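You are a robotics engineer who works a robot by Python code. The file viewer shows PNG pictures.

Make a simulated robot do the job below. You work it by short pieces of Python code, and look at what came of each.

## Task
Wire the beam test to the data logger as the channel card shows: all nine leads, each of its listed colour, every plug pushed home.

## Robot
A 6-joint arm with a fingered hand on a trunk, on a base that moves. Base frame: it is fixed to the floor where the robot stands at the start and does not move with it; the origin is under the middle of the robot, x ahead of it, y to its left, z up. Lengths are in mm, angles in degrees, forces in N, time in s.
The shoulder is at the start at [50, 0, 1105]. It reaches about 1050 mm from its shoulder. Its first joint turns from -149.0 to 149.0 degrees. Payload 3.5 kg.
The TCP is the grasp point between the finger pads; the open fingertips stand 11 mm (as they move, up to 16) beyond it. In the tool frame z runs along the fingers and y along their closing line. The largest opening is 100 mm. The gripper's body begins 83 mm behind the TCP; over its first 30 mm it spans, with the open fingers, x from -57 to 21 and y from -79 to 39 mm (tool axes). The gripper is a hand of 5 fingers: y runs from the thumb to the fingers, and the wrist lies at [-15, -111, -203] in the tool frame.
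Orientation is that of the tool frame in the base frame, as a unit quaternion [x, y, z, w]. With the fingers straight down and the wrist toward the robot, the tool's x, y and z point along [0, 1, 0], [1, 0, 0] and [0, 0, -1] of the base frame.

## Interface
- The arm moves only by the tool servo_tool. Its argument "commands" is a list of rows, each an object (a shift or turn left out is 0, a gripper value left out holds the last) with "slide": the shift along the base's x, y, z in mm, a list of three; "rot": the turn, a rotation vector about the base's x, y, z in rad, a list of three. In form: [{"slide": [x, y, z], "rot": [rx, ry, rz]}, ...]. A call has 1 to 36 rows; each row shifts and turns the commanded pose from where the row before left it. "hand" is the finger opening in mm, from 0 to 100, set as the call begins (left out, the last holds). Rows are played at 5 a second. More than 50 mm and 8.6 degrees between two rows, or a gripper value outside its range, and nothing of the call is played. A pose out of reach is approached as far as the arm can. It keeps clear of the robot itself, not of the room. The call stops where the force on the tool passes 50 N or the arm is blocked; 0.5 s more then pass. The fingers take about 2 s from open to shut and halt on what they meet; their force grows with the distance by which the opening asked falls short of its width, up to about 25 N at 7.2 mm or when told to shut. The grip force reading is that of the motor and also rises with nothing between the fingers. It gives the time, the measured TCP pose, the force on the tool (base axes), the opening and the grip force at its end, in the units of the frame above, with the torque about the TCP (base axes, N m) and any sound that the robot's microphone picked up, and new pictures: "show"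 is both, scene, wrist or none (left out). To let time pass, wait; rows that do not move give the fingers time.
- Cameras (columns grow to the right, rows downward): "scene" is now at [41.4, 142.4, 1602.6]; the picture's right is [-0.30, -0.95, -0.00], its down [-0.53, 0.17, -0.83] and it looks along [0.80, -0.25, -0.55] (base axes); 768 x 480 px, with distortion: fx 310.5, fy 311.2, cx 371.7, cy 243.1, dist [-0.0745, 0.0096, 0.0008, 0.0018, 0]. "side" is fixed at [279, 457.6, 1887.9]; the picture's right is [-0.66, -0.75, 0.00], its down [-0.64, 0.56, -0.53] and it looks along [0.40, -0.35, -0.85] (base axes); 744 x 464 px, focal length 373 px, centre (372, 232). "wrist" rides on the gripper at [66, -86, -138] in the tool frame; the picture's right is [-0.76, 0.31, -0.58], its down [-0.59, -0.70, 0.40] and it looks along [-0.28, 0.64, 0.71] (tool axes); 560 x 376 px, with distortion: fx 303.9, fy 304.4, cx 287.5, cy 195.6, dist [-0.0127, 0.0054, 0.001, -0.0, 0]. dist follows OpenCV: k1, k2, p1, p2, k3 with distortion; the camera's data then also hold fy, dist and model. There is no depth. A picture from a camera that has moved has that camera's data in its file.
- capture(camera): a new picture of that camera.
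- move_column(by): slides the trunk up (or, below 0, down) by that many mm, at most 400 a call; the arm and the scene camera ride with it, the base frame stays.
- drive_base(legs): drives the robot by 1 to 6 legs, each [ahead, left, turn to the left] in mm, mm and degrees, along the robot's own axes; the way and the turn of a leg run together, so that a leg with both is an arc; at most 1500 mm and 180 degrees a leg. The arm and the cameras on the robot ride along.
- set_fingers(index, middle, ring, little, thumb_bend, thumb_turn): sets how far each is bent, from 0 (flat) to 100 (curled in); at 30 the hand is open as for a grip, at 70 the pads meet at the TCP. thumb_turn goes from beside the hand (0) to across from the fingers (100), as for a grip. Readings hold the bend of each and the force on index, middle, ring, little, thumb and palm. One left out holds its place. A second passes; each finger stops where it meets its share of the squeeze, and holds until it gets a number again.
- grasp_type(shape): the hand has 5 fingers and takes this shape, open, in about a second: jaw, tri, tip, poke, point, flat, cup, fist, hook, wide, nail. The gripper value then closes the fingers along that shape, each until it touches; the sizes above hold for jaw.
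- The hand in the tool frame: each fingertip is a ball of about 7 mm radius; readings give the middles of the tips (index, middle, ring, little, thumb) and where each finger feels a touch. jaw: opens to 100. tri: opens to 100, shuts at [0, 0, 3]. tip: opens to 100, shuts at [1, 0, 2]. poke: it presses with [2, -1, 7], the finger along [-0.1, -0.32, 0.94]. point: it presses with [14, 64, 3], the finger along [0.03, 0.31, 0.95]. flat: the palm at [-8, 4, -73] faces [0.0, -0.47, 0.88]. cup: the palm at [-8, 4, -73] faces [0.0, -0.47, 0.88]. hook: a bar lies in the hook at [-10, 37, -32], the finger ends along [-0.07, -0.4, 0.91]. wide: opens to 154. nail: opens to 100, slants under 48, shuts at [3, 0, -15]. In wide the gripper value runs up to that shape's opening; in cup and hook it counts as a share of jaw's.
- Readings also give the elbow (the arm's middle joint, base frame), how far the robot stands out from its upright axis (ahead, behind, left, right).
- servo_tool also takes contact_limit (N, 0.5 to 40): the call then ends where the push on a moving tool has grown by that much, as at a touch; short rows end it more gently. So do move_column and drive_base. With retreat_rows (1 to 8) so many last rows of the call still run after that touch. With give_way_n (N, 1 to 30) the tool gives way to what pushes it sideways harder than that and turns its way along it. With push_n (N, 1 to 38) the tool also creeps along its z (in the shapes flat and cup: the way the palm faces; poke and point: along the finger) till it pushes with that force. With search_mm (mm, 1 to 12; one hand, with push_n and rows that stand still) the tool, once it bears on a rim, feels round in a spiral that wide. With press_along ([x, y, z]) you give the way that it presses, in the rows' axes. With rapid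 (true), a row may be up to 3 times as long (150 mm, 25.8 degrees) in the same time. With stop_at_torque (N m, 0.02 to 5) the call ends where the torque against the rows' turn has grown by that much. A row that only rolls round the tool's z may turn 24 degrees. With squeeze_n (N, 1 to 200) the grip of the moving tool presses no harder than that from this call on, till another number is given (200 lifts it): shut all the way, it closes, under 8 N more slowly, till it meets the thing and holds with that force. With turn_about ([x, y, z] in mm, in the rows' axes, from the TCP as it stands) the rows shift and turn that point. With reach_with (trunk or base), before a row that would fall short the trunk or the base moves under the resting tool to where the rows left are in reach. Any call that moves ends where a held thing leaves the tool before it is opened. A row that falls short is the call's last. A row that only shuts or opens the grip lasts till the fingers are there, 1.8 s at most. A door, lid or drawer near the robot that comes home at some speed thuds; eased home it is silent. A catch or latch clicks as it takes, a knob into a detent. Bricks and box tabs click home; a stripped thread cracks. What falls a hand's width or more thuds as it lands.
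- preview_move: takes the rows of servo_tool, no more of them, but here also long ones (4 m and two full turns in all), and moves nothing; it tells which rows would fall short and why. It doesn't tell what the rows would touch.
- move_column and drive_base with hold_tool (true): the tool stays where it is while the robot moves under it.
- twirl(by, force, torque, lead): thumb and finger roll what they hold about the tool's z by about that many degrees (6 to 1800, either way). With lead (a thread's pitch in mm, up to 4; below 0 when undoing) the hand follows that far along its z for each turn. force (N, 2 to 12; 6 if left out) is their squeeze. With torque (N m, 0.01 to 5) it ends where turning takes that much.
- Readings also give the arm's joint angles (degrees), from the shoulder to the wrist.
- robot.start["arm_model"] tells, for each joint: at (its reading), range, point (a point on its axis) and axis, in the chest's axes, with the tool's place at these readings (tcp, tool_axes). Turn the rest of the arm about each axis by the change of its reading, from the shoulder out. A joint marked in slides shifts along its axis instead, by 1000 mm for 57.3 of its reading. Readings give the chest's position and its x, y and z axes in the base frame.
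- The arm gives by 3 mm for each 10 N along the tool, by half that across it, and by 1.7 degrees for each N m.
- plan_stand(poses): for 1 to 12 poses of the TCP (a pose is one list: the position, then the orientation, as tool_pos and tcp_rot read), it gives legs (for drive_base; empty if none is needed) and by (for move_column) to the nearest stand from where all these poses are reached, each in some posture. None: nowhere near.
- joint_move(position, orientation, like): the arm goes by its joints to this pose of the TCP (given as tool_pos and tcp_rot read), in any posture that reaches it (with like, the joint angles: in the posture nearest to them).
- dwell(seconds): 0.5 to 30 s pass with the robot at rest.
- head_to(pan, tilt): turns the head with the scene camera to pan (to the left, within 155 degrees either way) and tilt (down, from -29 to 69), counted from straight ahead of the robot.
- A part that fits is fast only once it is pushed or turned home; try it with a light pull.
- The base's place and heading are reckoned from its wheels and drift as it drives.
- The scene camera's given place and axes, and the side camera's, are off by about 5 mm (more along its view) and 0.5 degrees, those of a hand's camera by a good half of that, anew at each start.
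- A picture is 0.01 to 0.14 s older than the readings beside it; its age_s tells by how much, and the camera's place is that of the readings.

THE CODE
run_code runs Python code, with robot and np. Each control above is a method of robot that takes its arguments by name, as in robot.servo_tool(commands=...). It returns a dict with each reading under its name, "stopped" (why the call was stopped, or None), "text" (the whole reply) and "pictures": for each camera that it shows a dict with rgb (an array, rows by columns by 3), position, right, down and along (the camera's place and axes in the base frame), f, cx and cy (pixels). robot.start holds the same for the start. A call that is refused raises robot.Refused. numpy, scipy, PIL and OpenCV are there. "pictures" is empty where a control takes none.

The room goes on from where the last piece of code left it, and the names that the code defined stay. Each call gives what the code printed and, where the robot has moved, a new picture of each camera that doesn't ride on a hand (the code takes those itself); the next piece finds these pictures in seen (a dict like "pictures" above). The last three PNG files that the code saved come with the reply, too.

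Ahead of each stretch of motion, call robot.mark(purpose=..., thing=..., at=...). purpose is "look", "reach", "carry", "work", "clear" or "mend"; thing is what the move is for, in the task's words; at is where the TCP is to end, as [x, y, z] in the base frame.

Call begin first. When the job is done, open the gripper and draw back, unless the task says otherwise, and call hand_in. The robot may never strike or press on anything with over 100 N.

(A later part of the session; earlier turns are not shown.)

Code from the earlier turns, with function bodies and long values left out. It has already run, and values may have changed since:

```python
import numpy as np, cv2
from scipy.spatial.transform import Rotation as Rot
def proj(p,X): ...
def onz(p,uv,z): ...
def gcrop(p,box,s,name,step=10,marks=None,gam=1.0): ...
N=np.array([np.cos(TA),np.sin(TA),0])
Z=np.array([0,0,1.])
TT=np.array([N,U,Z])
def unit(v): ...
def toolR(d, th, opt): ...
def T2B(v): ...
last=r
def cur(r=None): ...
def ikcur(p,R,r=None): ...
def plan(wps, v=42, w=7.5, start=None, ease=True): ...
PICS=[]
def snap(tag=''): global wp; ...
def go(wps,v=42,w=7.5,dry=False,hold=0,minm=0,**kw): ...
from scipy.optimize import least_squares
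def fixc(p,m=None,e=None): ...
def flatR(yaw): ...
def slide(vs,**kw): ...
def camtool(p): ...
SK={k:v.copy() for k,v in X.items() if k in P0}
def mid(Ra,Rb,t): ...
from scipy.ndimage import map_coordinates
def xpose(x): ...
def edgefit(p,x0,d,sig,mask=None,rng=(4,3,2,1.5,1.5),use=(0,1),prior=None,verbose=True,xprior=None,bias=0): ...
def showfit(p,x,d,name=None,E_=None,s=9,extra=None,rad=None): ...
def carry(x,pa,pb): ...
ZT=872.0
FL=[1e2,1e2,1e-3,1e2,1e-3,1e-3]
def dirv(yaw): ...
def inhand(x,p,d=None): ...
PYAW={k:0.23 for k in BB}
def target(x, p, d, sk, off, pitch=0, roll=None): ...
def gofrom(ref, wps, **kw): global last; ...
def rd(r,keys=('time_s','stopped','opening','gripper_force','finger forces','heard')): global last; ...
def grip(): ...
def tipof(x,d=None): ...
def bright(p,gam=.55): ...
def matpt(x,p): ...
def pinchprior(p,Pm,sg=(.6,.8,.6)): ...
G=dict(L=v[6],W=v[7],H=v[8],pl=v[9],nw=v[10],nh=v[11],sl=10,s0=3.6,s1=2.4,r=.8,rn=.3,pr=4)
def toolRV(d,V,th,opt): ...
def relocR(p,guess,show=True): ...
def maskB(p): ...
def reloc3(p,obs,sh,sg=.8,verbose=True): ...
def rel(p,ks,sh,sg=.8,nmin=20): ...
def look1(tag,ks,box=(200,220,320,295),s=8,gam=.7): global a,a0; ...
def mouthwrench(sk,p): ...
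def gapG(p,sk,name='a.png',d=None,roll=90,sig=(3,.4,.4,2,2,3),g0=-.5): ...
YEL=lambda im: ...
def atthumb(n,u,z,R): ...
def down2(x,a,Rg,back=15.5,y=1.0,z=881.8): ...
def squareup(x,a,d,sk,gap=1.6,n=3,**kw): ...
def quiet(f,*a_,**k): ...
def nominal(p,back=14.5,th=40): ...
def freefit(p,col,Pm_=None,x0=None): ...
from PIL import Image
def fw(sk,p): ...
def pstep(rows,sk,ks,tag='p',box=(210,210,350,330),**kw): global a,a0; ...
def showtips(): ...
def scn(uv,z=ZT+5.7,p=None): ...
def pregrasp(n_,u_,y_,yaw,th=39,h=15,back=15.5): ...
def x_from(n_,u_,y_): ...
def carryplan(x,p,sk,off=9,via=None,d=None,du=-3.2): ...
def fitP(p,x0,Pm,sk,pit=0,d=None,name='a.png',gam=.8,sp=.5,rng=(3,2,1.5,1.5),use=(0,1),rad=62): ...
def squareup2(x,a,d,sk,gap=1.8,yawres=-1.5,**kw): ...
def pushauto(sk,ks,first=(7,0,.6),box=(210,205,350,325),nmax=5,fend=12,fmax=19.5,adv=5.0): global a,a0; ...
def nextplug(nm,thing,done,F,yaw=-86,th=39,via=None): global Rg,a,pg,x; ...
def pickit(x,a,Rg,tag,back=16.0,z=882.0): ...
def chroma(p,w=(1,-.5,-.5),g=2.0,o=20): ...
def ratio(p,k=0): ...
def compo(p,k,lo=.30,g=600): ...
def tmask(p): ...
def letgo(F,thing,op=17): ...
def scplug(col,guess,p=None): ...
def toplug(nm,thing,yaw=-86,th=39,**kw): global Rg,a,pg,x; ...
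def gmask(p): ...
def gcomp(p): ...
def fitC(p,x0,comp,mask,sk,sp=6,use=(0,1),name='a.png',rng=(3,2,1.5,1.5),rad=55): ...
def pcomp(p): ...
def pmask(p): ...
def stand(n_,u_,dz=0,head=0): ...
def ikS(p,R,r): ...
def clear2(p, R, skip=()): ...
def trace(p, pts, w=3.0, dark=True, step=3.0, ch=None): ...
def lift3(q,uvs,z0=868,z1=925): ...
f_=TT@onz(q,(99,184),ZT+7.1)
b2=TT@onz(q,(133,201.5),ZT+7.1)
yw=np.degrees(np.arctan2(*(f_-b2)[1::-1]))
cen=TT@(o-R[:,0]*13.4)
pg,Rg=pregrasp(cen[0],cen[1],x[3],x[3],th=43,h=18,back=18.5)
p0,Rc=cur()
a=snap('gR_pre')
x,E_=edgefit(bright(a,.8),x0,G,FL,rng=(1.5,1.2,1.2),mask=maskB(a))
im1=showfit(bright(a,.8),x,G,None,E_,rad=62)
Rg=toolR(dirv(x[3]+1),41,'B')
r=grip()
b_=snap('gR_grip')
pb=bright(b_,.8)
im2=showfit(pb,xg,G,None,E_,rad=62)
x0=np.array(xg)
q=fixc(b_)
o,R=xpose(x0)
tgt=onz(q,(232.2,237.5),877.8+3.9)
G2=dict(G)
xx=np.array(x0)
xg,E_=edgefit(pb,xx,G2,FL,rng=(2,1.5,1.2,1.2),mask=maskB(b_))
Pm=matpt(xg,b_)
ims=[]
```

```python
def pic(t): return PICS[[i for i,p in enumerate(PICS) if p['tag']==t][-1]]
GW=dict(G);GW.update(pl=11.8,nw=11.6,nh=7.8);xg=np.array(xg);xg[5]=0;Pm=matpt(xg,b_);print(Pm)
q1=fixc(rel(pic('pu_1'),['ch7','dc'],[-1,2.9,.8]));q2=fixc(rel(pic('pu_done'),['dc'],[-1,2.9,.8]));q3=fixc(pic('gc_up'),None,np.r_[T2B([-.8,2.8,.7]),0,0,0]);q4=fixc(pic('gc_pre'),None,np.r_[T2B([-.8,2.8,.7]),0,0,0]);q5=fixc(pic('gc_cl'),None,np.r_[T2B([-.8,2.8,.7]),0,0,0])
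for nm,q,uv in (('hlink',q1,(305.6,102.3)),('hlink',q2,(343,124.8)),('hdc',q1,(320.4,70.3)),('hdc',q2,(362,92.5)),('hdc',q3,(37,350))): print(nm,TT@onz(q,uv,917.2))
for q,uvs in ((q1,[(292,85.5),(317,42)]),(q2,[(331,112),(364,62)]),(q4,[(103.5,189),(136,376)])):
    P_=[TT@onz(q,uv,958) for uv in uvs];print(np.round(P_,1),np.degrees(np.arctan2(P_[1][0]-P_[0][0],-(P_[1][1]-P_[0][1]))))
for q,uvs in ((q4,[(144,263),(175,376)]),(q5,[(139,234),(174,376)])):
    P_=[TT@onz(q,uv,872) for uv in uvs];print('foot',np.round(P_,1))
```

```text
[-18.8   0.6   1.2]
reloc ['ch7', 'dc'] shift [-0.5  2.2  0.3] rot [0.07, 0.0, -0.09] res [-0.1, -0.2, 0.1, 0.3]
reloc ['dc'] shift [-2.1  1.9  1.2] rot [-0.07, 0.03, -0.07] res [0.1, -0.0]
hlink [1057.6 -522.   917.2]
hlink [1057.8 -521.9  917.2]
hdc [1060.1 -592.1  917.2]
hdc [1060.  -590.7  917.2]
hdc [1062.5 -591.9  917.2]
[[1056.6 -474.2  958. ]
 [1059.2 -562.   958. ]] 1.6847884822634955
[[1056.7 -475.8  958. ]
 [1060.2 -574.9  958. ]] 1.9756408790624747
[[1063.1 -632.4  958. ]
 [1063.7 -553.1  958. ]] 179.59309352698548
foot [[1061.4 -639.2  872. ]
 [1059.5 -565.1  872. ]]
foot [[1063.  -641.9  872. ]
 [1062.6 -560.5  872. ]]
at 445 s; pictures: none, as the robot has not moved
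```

```python
SK['hlink']=T2B([1058.2,-522,917.2]);SK['hdc']=T2B([1060.8,-591.8,917.2]);PYAW['hlink']=PYAW['hdc']=1.8
pt,Rt,p0,Rc=carryplan(xg,b_,'hlink',off=12,du=-2.8,d=GW);pt=pt+Z*.2;print(TT@pt,ikS(pt,Rt,last))
wps=[(p0+T2B([4,3,22]),Rc),(T2B([915,-555,935]),mid(Rc,Rt,.4)),(pt-N*35+Z*8,mid(Rc,Rt,.93)),(pt,Rt)]
out=plan(wps,26,6.);print(len(out),min(clear2(p,R) for p,R in out),min(ikcur(p,R)[0] for p,R in out))
robot.mark(purpose='carry',thing='grey plug to HUB LINK',at=[float(v) for v in pt+N*24])
r=gofrom(b_,wps,v=26,w=6.)
a0=snap('gR_1');a=dict(fixc(a0,np.zeros(6),np.r_[T2B([-.8,2.8,.7]),0,0,0]),sh=np.array([-.8,2.8,.7]))
gcrop(bright(a,.9),(0,0,560,376),2,'w.png',step=50,marks=proj(fixc(a),[SK['hlink'],SK['hdc'],SK['dc']]))
gcrop(a,(185,205,315,285),8,'z.png');print(last['fingertips'][0],last['fingertips'][4])
```

```text
[1012.1 -523.5  919.4] m39 L650 q[15,77,-31,-29,94]
14 (15.2, 'table', 1) 14.358505225959675
time_s:448.3 | opening:8.1 | gripper_force:11.3 | finger forces:[16.7, 0.1, 0.1, 0.0, 16.5, 0.1]
   table [1011.9 -524.3  919.8] err [-0.2 -0.8  0.4] [ 0.4 -0.1  0.3] F [-0.8 -1.1  0.4]
[1.3, 14.0, 2.9] [3.5, -9.2, 2.5]
at 448 s; pictures: scene, side, w.png, z.png
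```

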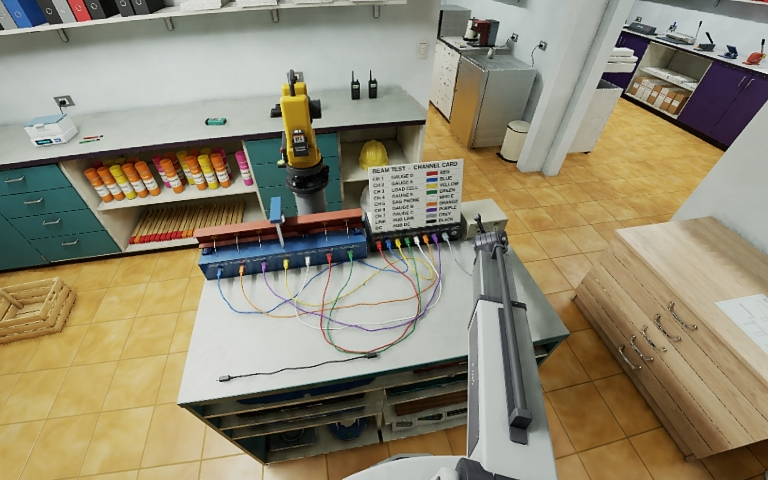

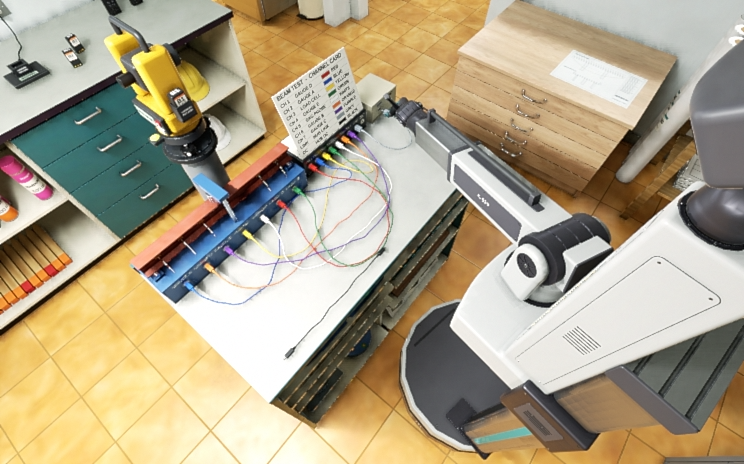

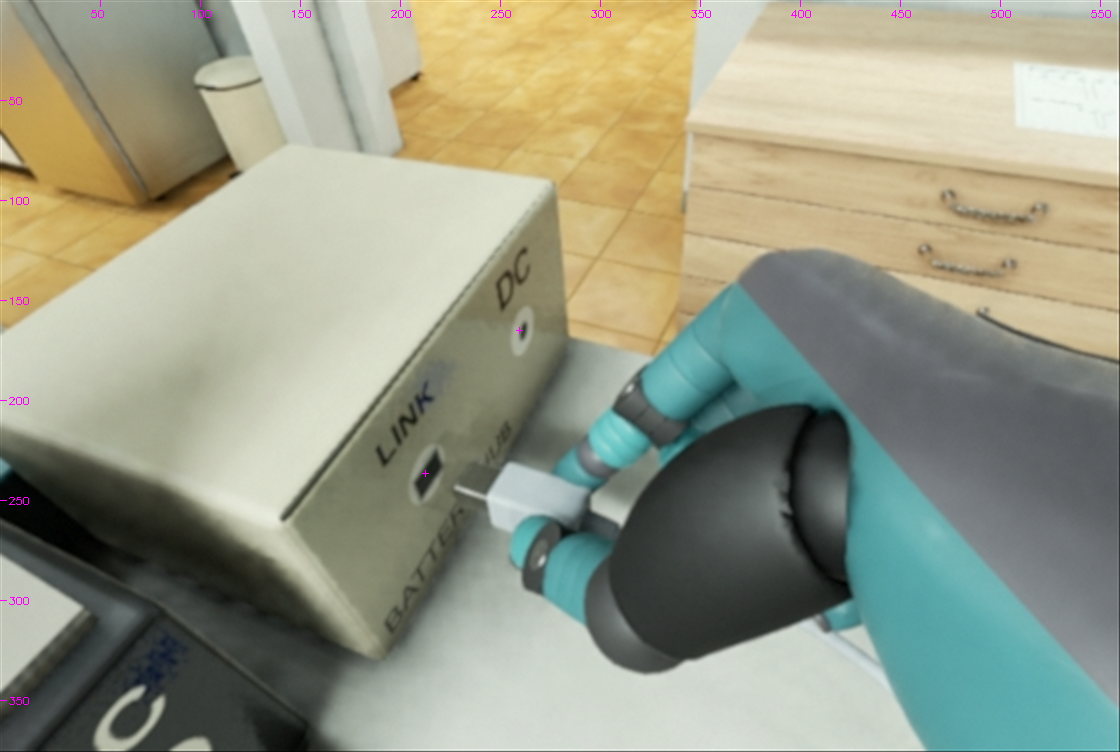

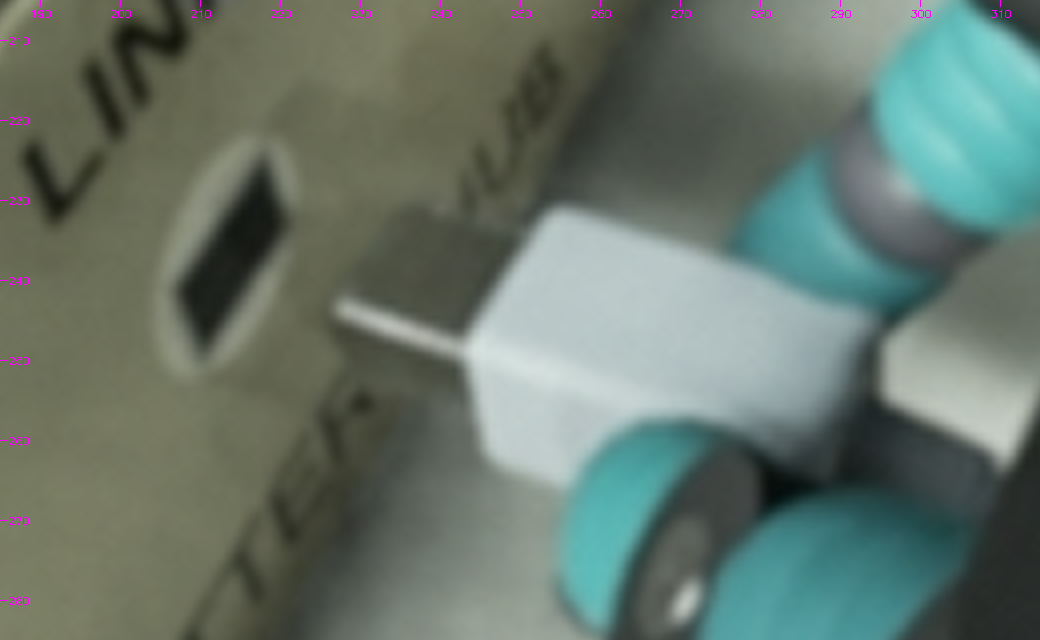

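```python
def holefit(p,sk,w=12.6,h=8.6,free=False,sides=(0,1,2,3),mask=None,verbose=True):
    # returns image-consistent centre (n,u) of the rectangular hole at z=917.2 for this picture's camera
    q=fixc(p);g=p['rgb'].astype(float).mean(2);c=TT@SK[sk];Rp=flatR(PYAW[sk]);ey=Rp[:,1]
    v=np.array([c[0],c[1],w,h])
    def cor(v): o=T2B([v[0],v[1],c[2]]);return np.array([o+ey*i*v[2]/2+Z*j*v[3]/2 for i,j in((-1,1),(-1,-1),(1,-1),(1,1))])
    for rg in (3,2,1.5):
        uv=proj(q,cor(v));cen=uv.mean(0);M=[]
        for k in sides:
            A_,B_=uv[k],uv[(k+1)%4];d=unit(B_-A_);n=np.array([-d[1],d[0]]);n*=np.sign(n@((A_+B_)/2-cen))
            for t in np.linspace(.25,.75,5 if k%2==0 else 9):
                P=A_+(B_-A_)*t;tt=np.arange(-rg-1,rg+1.01,.2);L=P+tt[:,None]*n
                if mask is not None and mask[int(round(P[1])),int(round(P[0]))]: continue
                pr=map_coordinates(g,[L[:,1],L[:,0]],order=1);gr=pr[10:]-pr[:-10];i=np.argmax(gr)
                if gr[i]<12: continue
                ww=np.maximum(gr-.8*gr[i],0);M.append((k,P+n*(ww@tt[5:-5])/ww.sum()))
        def res(v):
            uv=proj(q,cor(v));out=[]
            for k,P in M:
                d=unit(uv[(k+1)%4]-uv[k]);out.append((P-uv[k])@np.array([-d[1],d[0]])/.3)
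            return np.r_[out,(v[2]-w)/(3 if free else .01),(v[3]-h)/(3 if free else .01),(v[:2]-c[:2])/5]
        s=least_squares(res,v,loss='soft_l1');v=s.x
    if verbose: print('hole',np.round(v,2).tolist(),'n',len(M),'rms',round(float(np.sqrt(np.mean(s.fun[:-4]**2))*.3),2))
    return v,cor(v),np.array([m[1] for m in M])
v,cr,E1=holefit(a,'hlink',free=True)
uv,n_=ringfit2(a0,'hdc',proj(fixc(a),SK['hdc'])[0]);print(uv,n_,TT@onz(fixc(a),uv,917.2))
q=fixc(a)
print('top',TT@onz(q,(141.5,260),958),TT@onz(q,(274,91),958),'foot',TT@onz(q,(191,329),872),TT@onz(q,(284,168),872))
xc=carry(xg,b_,a)
def maskG(p):
    m=gmask(p).copy();return m
x1,E_=edgefit(a,xc,GW,(1e2,1e2,1e2,6,6,8),rng=(2.5,2,1.5,1.2),prior=pinchprior(a,Pm,(.7,.8,.4)),mask=maskG(a))
xx,_=edgefit(pb,xg,GW,(1e2,1e2,1e2,6,6,8),rng=(2,1.5,1.2),prior=pinchprior(b_,Pm,(.7,.8,.4)),mask=maskG(b_))
print(TT@tipof(x1,GW),TT@camtool(a)[0]);showfit(a,x1,GW,'a.png',np.r_[E_,E1],rad=62,extra=cr);
```

```text
hole [1057.19, -522.1, 13.26, 8.94] n 28 rms 0.09
[261.1 165.4] 72 [1059.5 -592.   917.2]
top [1055.4 -478.9  958. ] [1062.3 -630.1  958. ] foot [1059.7 -479.   872. ] [1065.  -640.7  872. ]
gR_1 fit [1032.5 -522.7  919.1    4.1    1.8    6.7] sd [0.2 0.2 0.4 1.  1.5 2.2] n 58 med|e| 0.27 mean -0.03
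gR_grip fit [ 867.1 -589.   878.9  -66.     4.     4.2] sd [0.1 0.2 0.3 0.7 1.1 2. ] n 64 med|e| 0.24 mean -0.13
[1044.3 -521.8  919.4] [1010.  -521.2  920.2]
at 448 s; pictures: a.png
```

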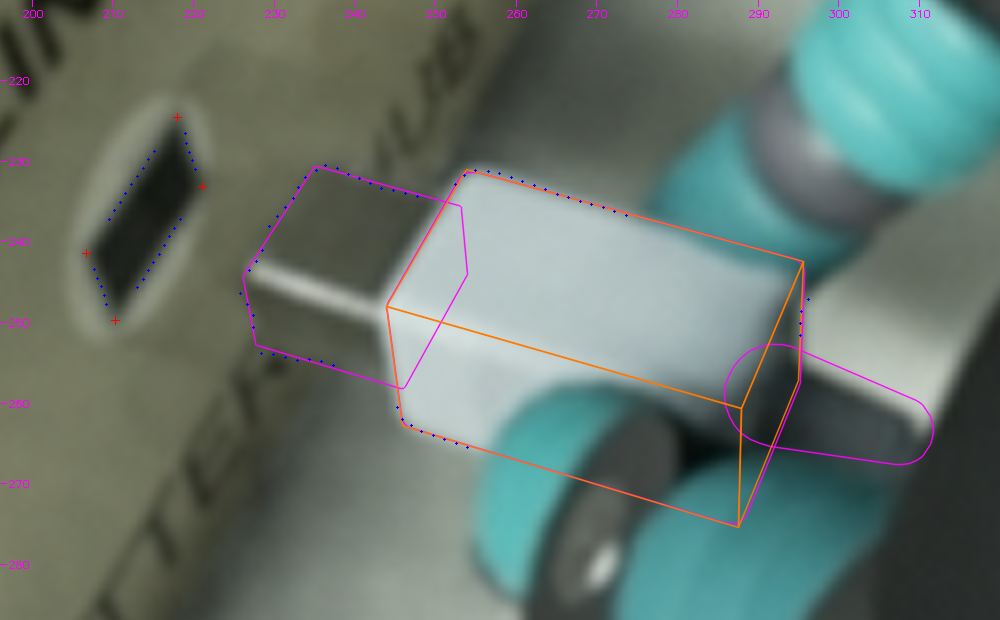

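```python
SK['hlink']=T2B([1057.2,-522.1,917.2]);SK['hdc']=T2B([1059.6,-592.0,917.2]);PYAW['hlink']=PYAW['hdc']=2.0
Pm=np.array([-18.8,.3,.9])
def fitGW(p,x0,pit=-.5,sp=.4,name='a.png',rng=(2,1.5,1.2),use=(0,1),extra=None,rad=55):
    x0=np.array(x0);x0[4]=pit
    x,E_=edgefit(p,x0,GW,(1e2,1e2,1e2,6,sp,8),rng=rng,prior=pinchprior(p,Pm,(.7,.8,.35)),mask=maskG(p),use=use)
    e=TT@(SK['hlink']-tipof(x,GW));print('  e',e,'prior',pinchprior(p,Pm,(1,1,1))(x),'tips',p['r']['fingertips'][0],p['r']['fingertips'][4],'tcp',TT@camtool(p)[0])
    Rp=flatR(PYAW['hlink']);cr=[SK['hlink']+Rp[:,1]*i*6.6+Z*j*4.45 for i in(-1,1) for j in(-1,1)]
    if name: showfit(p,x,GW,name,E_,rad=rad,extra=cr)
    return x,e
def relH(p0,sh,sides=(0,1,2,3),mask=None,dc=True):
    # camera correction from the hub's LINK hole and DC ring
    p=dict(fixc(p0,np.zeros(6),np.r_[T2B(sh),0,0,0]));obs={}
    if sides:
        v,cr,E1=holefit(p,'hlink',13.25,8.9,sides=sides,mask=mask);obs['hlink']=proj(fixc(p),T2B([v[0],v[1],917.2]))[0]
    if dc:
        uv,n_=ringfit2(p0,'hdc',proj(fixc(p),SK['hdc'])[0])
        if n_>=20: obs['hdc']=uv
    return reloc3(p0,obs,np.array(sh),.8)
a=relH(a0,[-.8,2.8,.7]);print(TT@camtool(a)[0])
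x1,e=fitGW(a,x1,name=None)
xx=np.array(x1);t=tipof(x1,GW);xx[3]+=1.0;xx[:3]+=TT@(t-tipof(xx,GW))
pt,Rt_=target(xx,a,GW,'hlink',2.3,pitch=0,roll=x1[5]-4.5);tp,tR=camtool(a);dd=TT@(pt-tp);w_=Rot.from_matrix(Rt_@tR.T).as_rotvec();print(dd,np.degrees(TT@w_))
rows=[{'slide':[float(v) for v in T2B([dd[0]*i,dd[1]*j,dd[2]*j])],'rot':[float(v) for v in w_*j]} for i,j in((.35,.55),(.4,.45),(.25,0))]
r=robot.servo_tool(commands=rows);rd(r);print(TT@np.array(r['force']))
ap=a;a0=snap('gR_2');a=relH(a0,a['sh'],sides=(0,2,3))
x2,e=fitGW(a,carry(x1,ap,a),pit=0,rad=48)
gcrop(bright(a,.8),(208,218,268,268),14,'z.png');
```

```text
hole [1057.19, -522.09, 13.25, 8.9] n 28 rms 0.1
reloc ['hlink', 'hdc'] shift [-0.8  2.8  0.7] rot [-0.01, -0.0, 0.02] res [0.0, 0.0, -0.0, -0.0]
[1010.1 -521.2  920.2]
gR_1 fit [1032.7 -522.8  918.8    2.8   -0.4    6.9] sd [0.2 0.2 0.3 0.6 0.4 2.1] n 56 med|e| 0.25 mean -0.01
  e [12.7  0.2 -1.5] prior [ 0.1  0.2 -0.1] tips [1.3, 14.0, 2.9] [3.5, -9.2, 2.5] tcp [1010.1 -521.2  920.2]
[10.5  1.2 -2. ] [-4.5 -0.7 -1.8]
time_s:449.2 | opening:7.9 | gripper_force:10.8 | finger forces:[11.7, 0.0, 0.1, 0.1, 11.8, 0.0]
[-0.9 -0.  -0.3]
hole [1057.79, -522.19, 13.25, 8.9] n 19 rms 0.5
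reloc ['hlink', 'hdc'] shift [-1.2  2.7  0.5] rot [-0.07, 0.01, 0.11] res [0.3, 0.2, -0.3, -0.2]
gR_2 fit [1043.2 -522.1  917.2   -2.8    0.1    5.4] sd [0.2 0.2 0.3 0.5 0.4 2. ] n 58 med|e| 0.19 mean -0.05
  e [ 2.2  0.6 -0. ] prior [ 1.   0.5 -0.1] tips [0.1, 13.0, 2.4] [2.9, -11.3, 3.8] tcp [1020.5 -519.8  918.7]
at 449 s; pictures: scene, side, a.png, z.png
```

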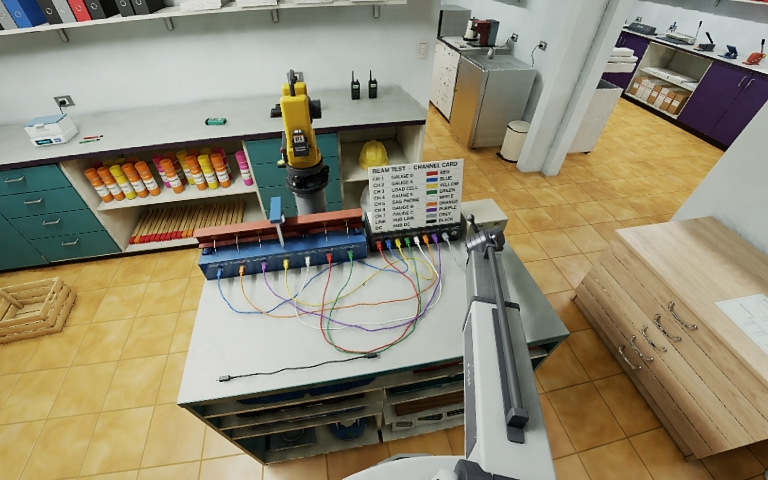

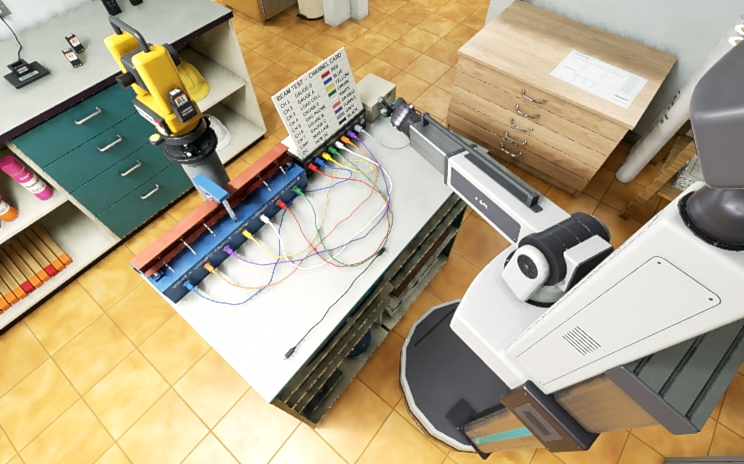

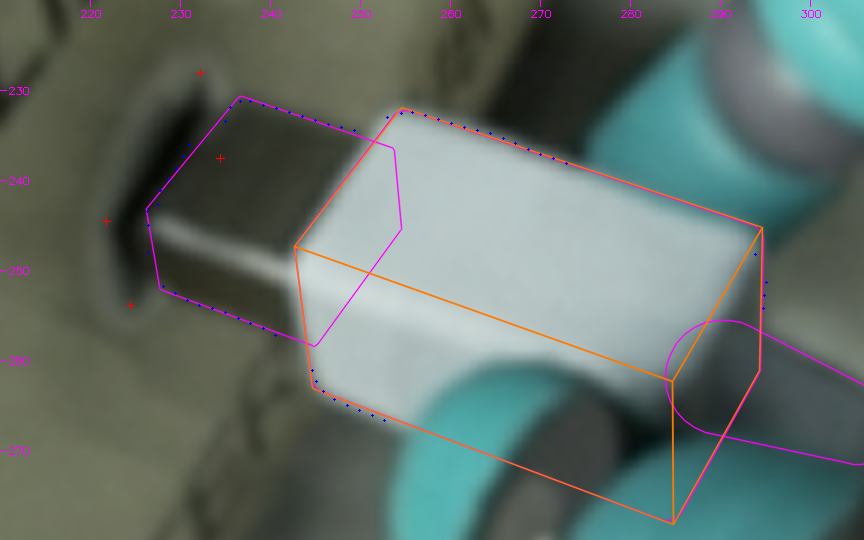

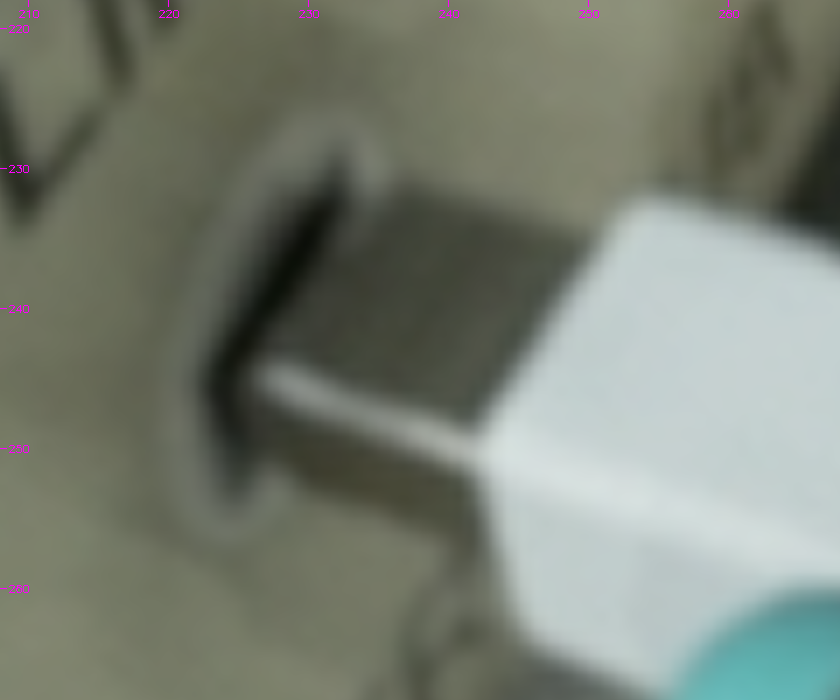

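```python
def ax(v,sk): 
    y=np.radians(PYAW[sk]);return [v[0]*np.cos(y)-v[1]*np.sin(y),v[0]*np.sin(y)+v[1]*np.cos(y),v[2]]
r=slide([ax(v,'hlink') for v in ([.6,.4,0],[2,0,0],[2,0,0],[1.8,-.3,0])],contact_limit=2.5)
ap=a;a0=snap('gR_3');a=relH(a0,a['sh'],sides=())
x3,e=fitGW(a,carry(x2,ap,a),pit=0,sp=1.5,rad=48,use=(0,));mouthwrench('hlink',a);
```

```text
time_s:450.8 | stopped:stopped in row 4: the force on the tool chan | opening:9.6 | gripper_force:17.3 | finger forces:[16.7, 0.0, 0.0, 0.0, 17.6, 0.0]
   table [1026.8 -522.   917.2] F [-0.6  1.   0.1] M [-0.003, 0.041, -0.02]
reloc ['hdc'] shift [-1.4  2.6  0.6] rot [-0.01, 0.0, -0.01] res [0.0, -0.0]
gR_3 fit [1048.  -522.9  915.7    1.7   -0.2    7.2] sd [0.2 0.3 0.5 1.5 1.4 3.2] n 24 med|e| 0.16 mean -0.1
  e [-2.6  0.4  1.6] prior [ 0.8  0.5 -0. ] tips [-0.4, 14.6, 3.5] [2.8, -8.9, 2.1] tcp [1025.8 -520.   917.2]
   F [-0.6  1.   0.1] r [31.4 -2.1  0. ] couple [ -2.  44. -51.] tips [-0.4, 14.6, 3.5] [2.8, -8.9, 2.1] 16.7 17.6 [[1.3, 11.4, 3.0], None, None, None, [4.0, -4.0, 2.1]]
at 451 s; pictures: scene, side, a.png
```

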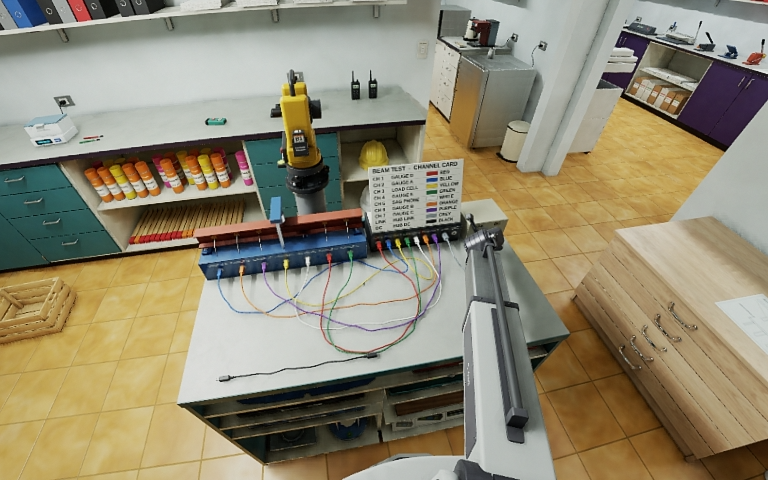

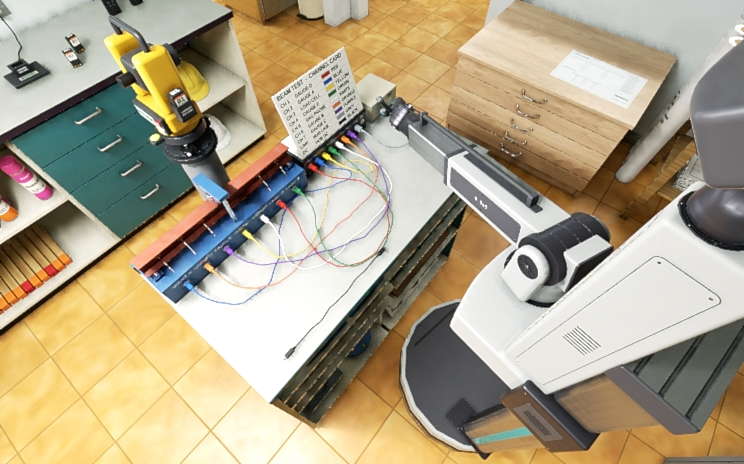

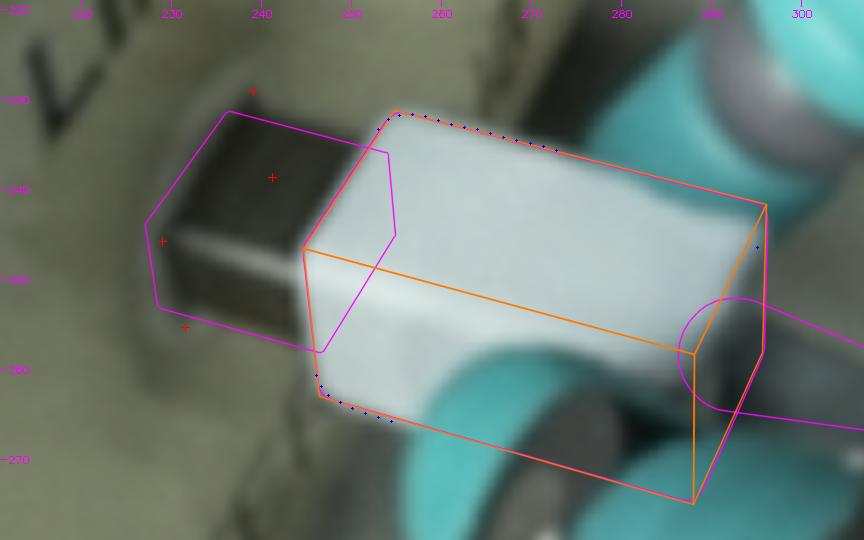

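```python
robot.mark(purpose='work',thing='push grey plug home in HUB LINK',at=[float(v) for v in cur()[0]+T2B([10,0,1])])
F,heard=pushauto('hlink',['hdc'],first=(7.5,1.0,1.2),fend=10,nmax=3,adv=4.0,fmax=20,box=(200,200,340,320))
_=gapG(a,'hlink',d=GW,roll=0,g0=-3,name=None)
```

```text
time_s:451.9 | opening:9.5 | gripper_force:25.0 | finger forces:[22.9, 0.0, 0.0, 0.0, 22.3, 0.1]
   table [1033.1 -522.6  918.9] F [-7.3 -0.5 -1.1] M [-0.011, 0.053, -0.03]
reloc ['hdc'] shift [-0.8  2.6  0.9] rot [-0.01, -0.03, 0.02] res [-0.0, -0.0]
   F [-7.3 -0.5 -1.1] r [26.6 -3.2 -2.5] couple [-13.   5.   6.] tips [0.4, 13.7, 3.2] [1.9, -9.2, 1.4] 22.9 22.3 [[0.8, 11.4, 2.4], None, None, None, [2.0, -4.6, 1.7]]
   tcp [1030.6 -518.9  919.7]
time_s:452.7 | opening:9.1 | gripper_force:25.1 | finger forces:[23.4, 0.0, 0.1, 0.0, 23.5, 0.0]
   table [1034.2 -522.   920.3] F [-12.7  -0.2  -1. ] M [0.029, 0.046, -0.09]
reloc ['hdc'] shift [-1.1  3.1  0.2] rot [0.05, 0.03, -0.0] res [0.0, 0.0]
   F [-12.7  -0.2  -1. ] r [25.1 -2.8 -3.2] couple [ 27. -20. -49.] tips [0.4, 13.7, 3.2] [1.0, -8.8, 2.5] 23.4 23.5 [[1.1, 10.9, 3.3], None, None, None, [0.8, -4.0, 2.1]]
   tcp [1032.1 -519.3  920.4]
time_s:453.5 | opening:9.1 | gripper_force:24.3 | finger forces:[23.9, 0.0, 0.1, 0.1, 22.6, 0.0]
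   table [1036.5 -521.7  921. ] F [-15.5  -0.4  -3. ] M [0.056, 0.03, -0.07]
reloc ['hdc'] shift [-0.6  3.4  0.1] rot [0.02, -0.02, 0.03] res [-0.0, 0.0]
   F [-15.5  -0.4  -3. ] r [22.2 -3.1 -2.7] couple [ 48. -78. -14.] tips [1.0, 14.8, 3.2] [1.0, -8.8, 2.5] 23.9 22.6 [[1.5, 10.9, 3.4], None, None, None, [0.4, -3.6, 1.9]]
   tcp [1035.  -519.   919.9]
p fit [1055.  -522.   917.1    1.5   -1.2   -0.2] sd [0.2 0.2 0.3 1.4 1.6 1.8] n 25 med|e| 0.18 mean -0.08
gap 2.2
at 454 s; pictures: scene, side, z.png
```

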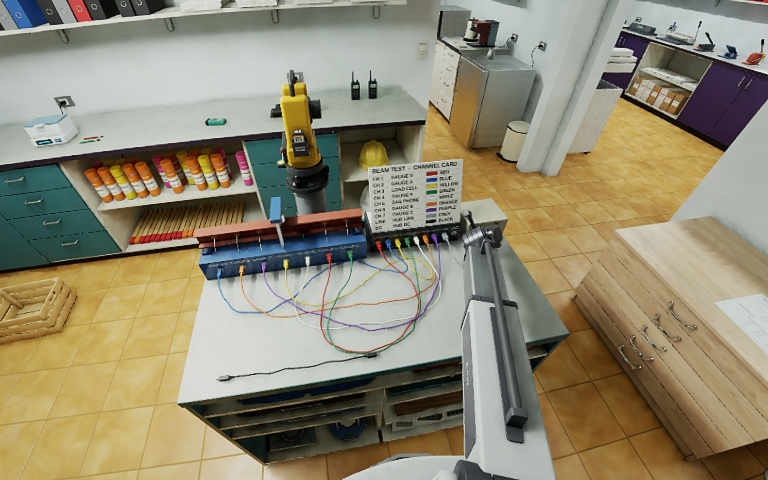

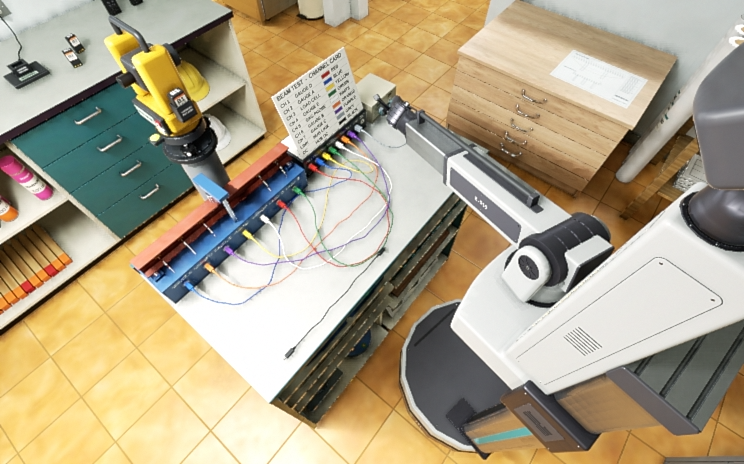

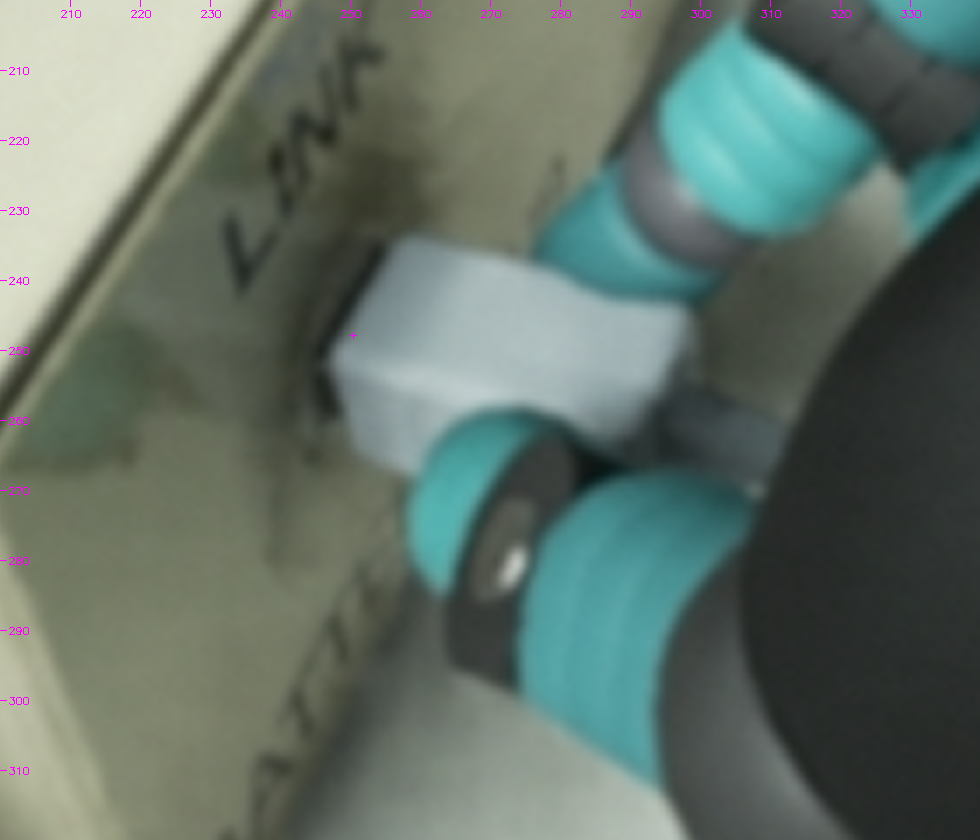

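```python
import inspect
robot.mark(purpose='work',thing='grey lead, plug in HUB LINK',at=[float(v) for v in cur()[0]+T2B([4,.3,-1.2])])
r,F,C=pstep([[1.4,.15,-.6],[1.4,.15,-.6],[1.2,0,0]],'hlink',['hdc'],box=(200,200,340,320))
print(r.get('heard'))
xh=gapG(a,'hlink',d=GW,roll=0,g0=-1)
```

```text
time_s:454.3 | opening:8.8 | gripper_force:24.6 | finger forces:[25.8, 0.1, 0.1, 0.0, 23.2, 0.0] | heard:snap
   table [1039.6 -522.1  918.5] F [-15.4  -1.9   0.5] M [0.029, -0.005, -0.08]
reloc ['hdc'] shift [-1.6  2.4  0.8] rot [-0.07, 0.02, -0.06] res [0.1, -0.0]
   F [-15.4  -1.9   0.5] r [19.3 -2.9 -1.9] couple [ 35. -24.   2.] tips [1.0, 14.8, 3.2] [1.0, -8.3, 2.1] 25.8 23.2 [[0.3, 11.6, 2.7], None, None, None, [1.9, -3.9, 2.3]]
   tcp [1037.9 -519.2  919.1]
snap
p fit [1058.  -522.   917.1    0.7   -0.8   -0.2] sd [0.2 0.2 0.3 1.4 1.5 1.8] n 24 med|e| 0.14 mean 0.04
gap -0.8
at 454 s; pictures: scene, side, z.png, a.png
```

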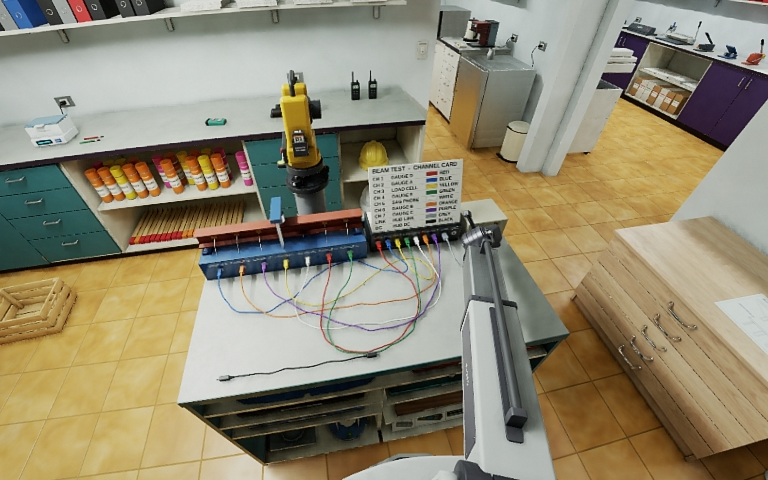

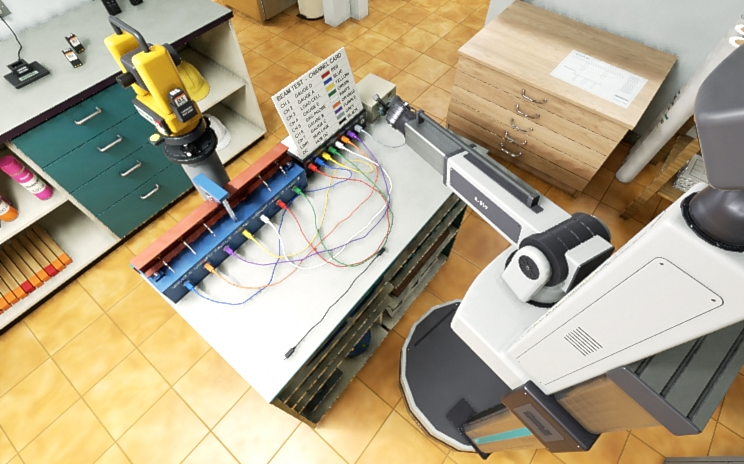

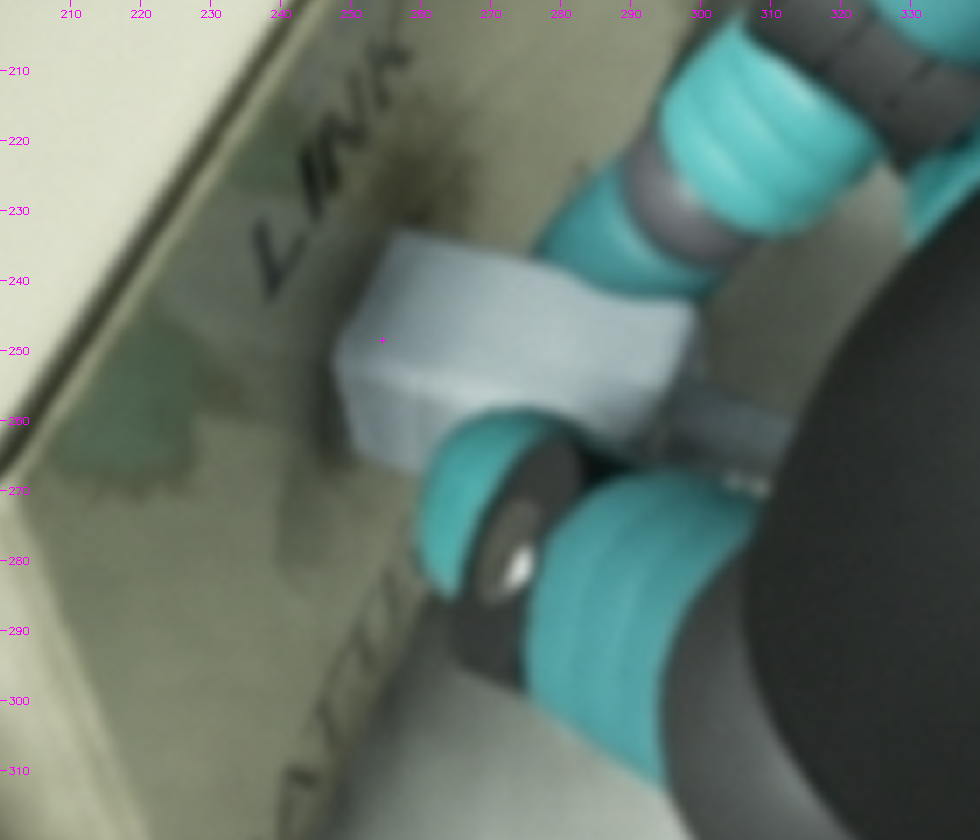

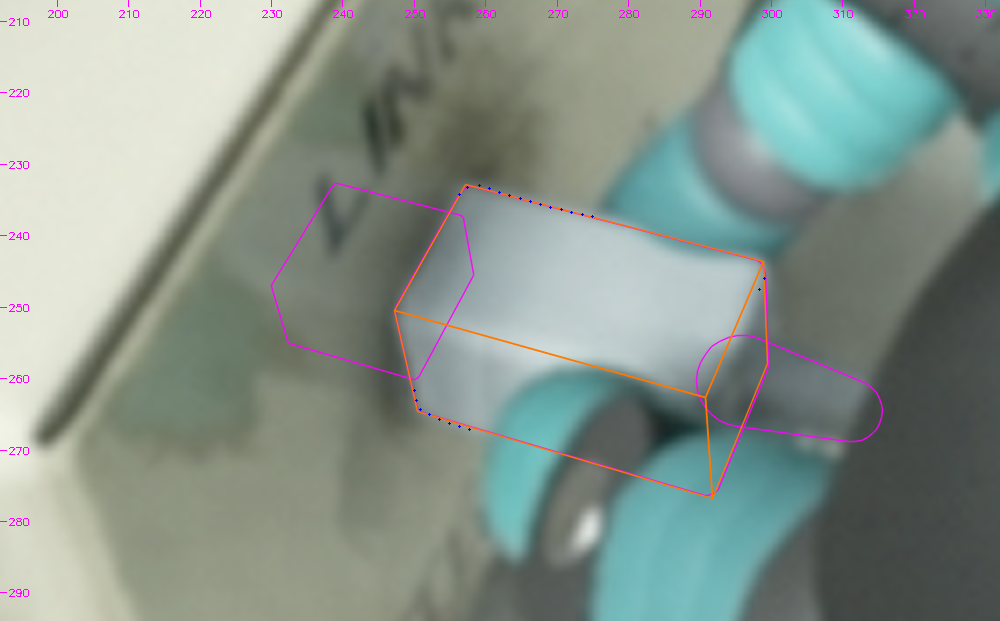

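```python
r=letgo(F,'grey lead, plug in HUB LINK',op=21)
a=snap('hl_after');Image.fromarray(a['rgb']).resize((1120,752),Image.BICUBIC).save('w.png')
print(r['text'][:1500])
```

```text
time_s:456.2 | opening:20.6 | gripper_force:0.1 | finger forces:[0.0, 0.0, 0.0, 0.0, 0.0, 0.1]
   table [1021.2 -519.5  939.5] F [ 0.6 -0.4  0. ] M [-0.034, 0.037, 0.0]
time_s: 456.2
tool_pos: [1098.8, -324.7, 939.5]
tcp_rot: [0.928, 0.123, 0.352, -0.006]
force: [0.7, -0.3, 0.0]
moment: [-0.04, 0.03, 0.0]
opening: 20.6
gripper_force: 0.1
shape: tip
bend: [59.0, 91.0, 94.0, 96.0, 62.0, 100.0]
finger forces: [0.0, 0.0, 0.0, 0.0, 0.0, 0.1]
fingertips: [[0.0, 17.8, 3.5], [-8.9, -12.0, -32.7], [-23.8, -16.9, -41.3], [-33.3, -16.2, -50.5], [0.4, -19.1, 3.5]]
joint angles: [13.3, 78.3, 0.0, 9.8, -40.6, -30.9, 101.9]
elbow: [835.6, -219.8, 1095.9]
joints allow a turn about the tool's z of: [120.0, -30.0]
trunk travel left (down, up): [-701.0, 9.0]
robot x, y, heading: [260.9, -91.8, -0.0]
stands out: [857.0, 339.0, 310.0, 310.0]
chest position: [260.8, -88.7, 1204.9]
chest axes: [[1.0, -0.0058, 0.0005], [0.0058, 1.0, -0.0003], [-0.0005, 0.0003, 1.0]]
head pan, tilt: [0.0, 45.0]
at 456 s; pictures: scene, side, w.png
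```

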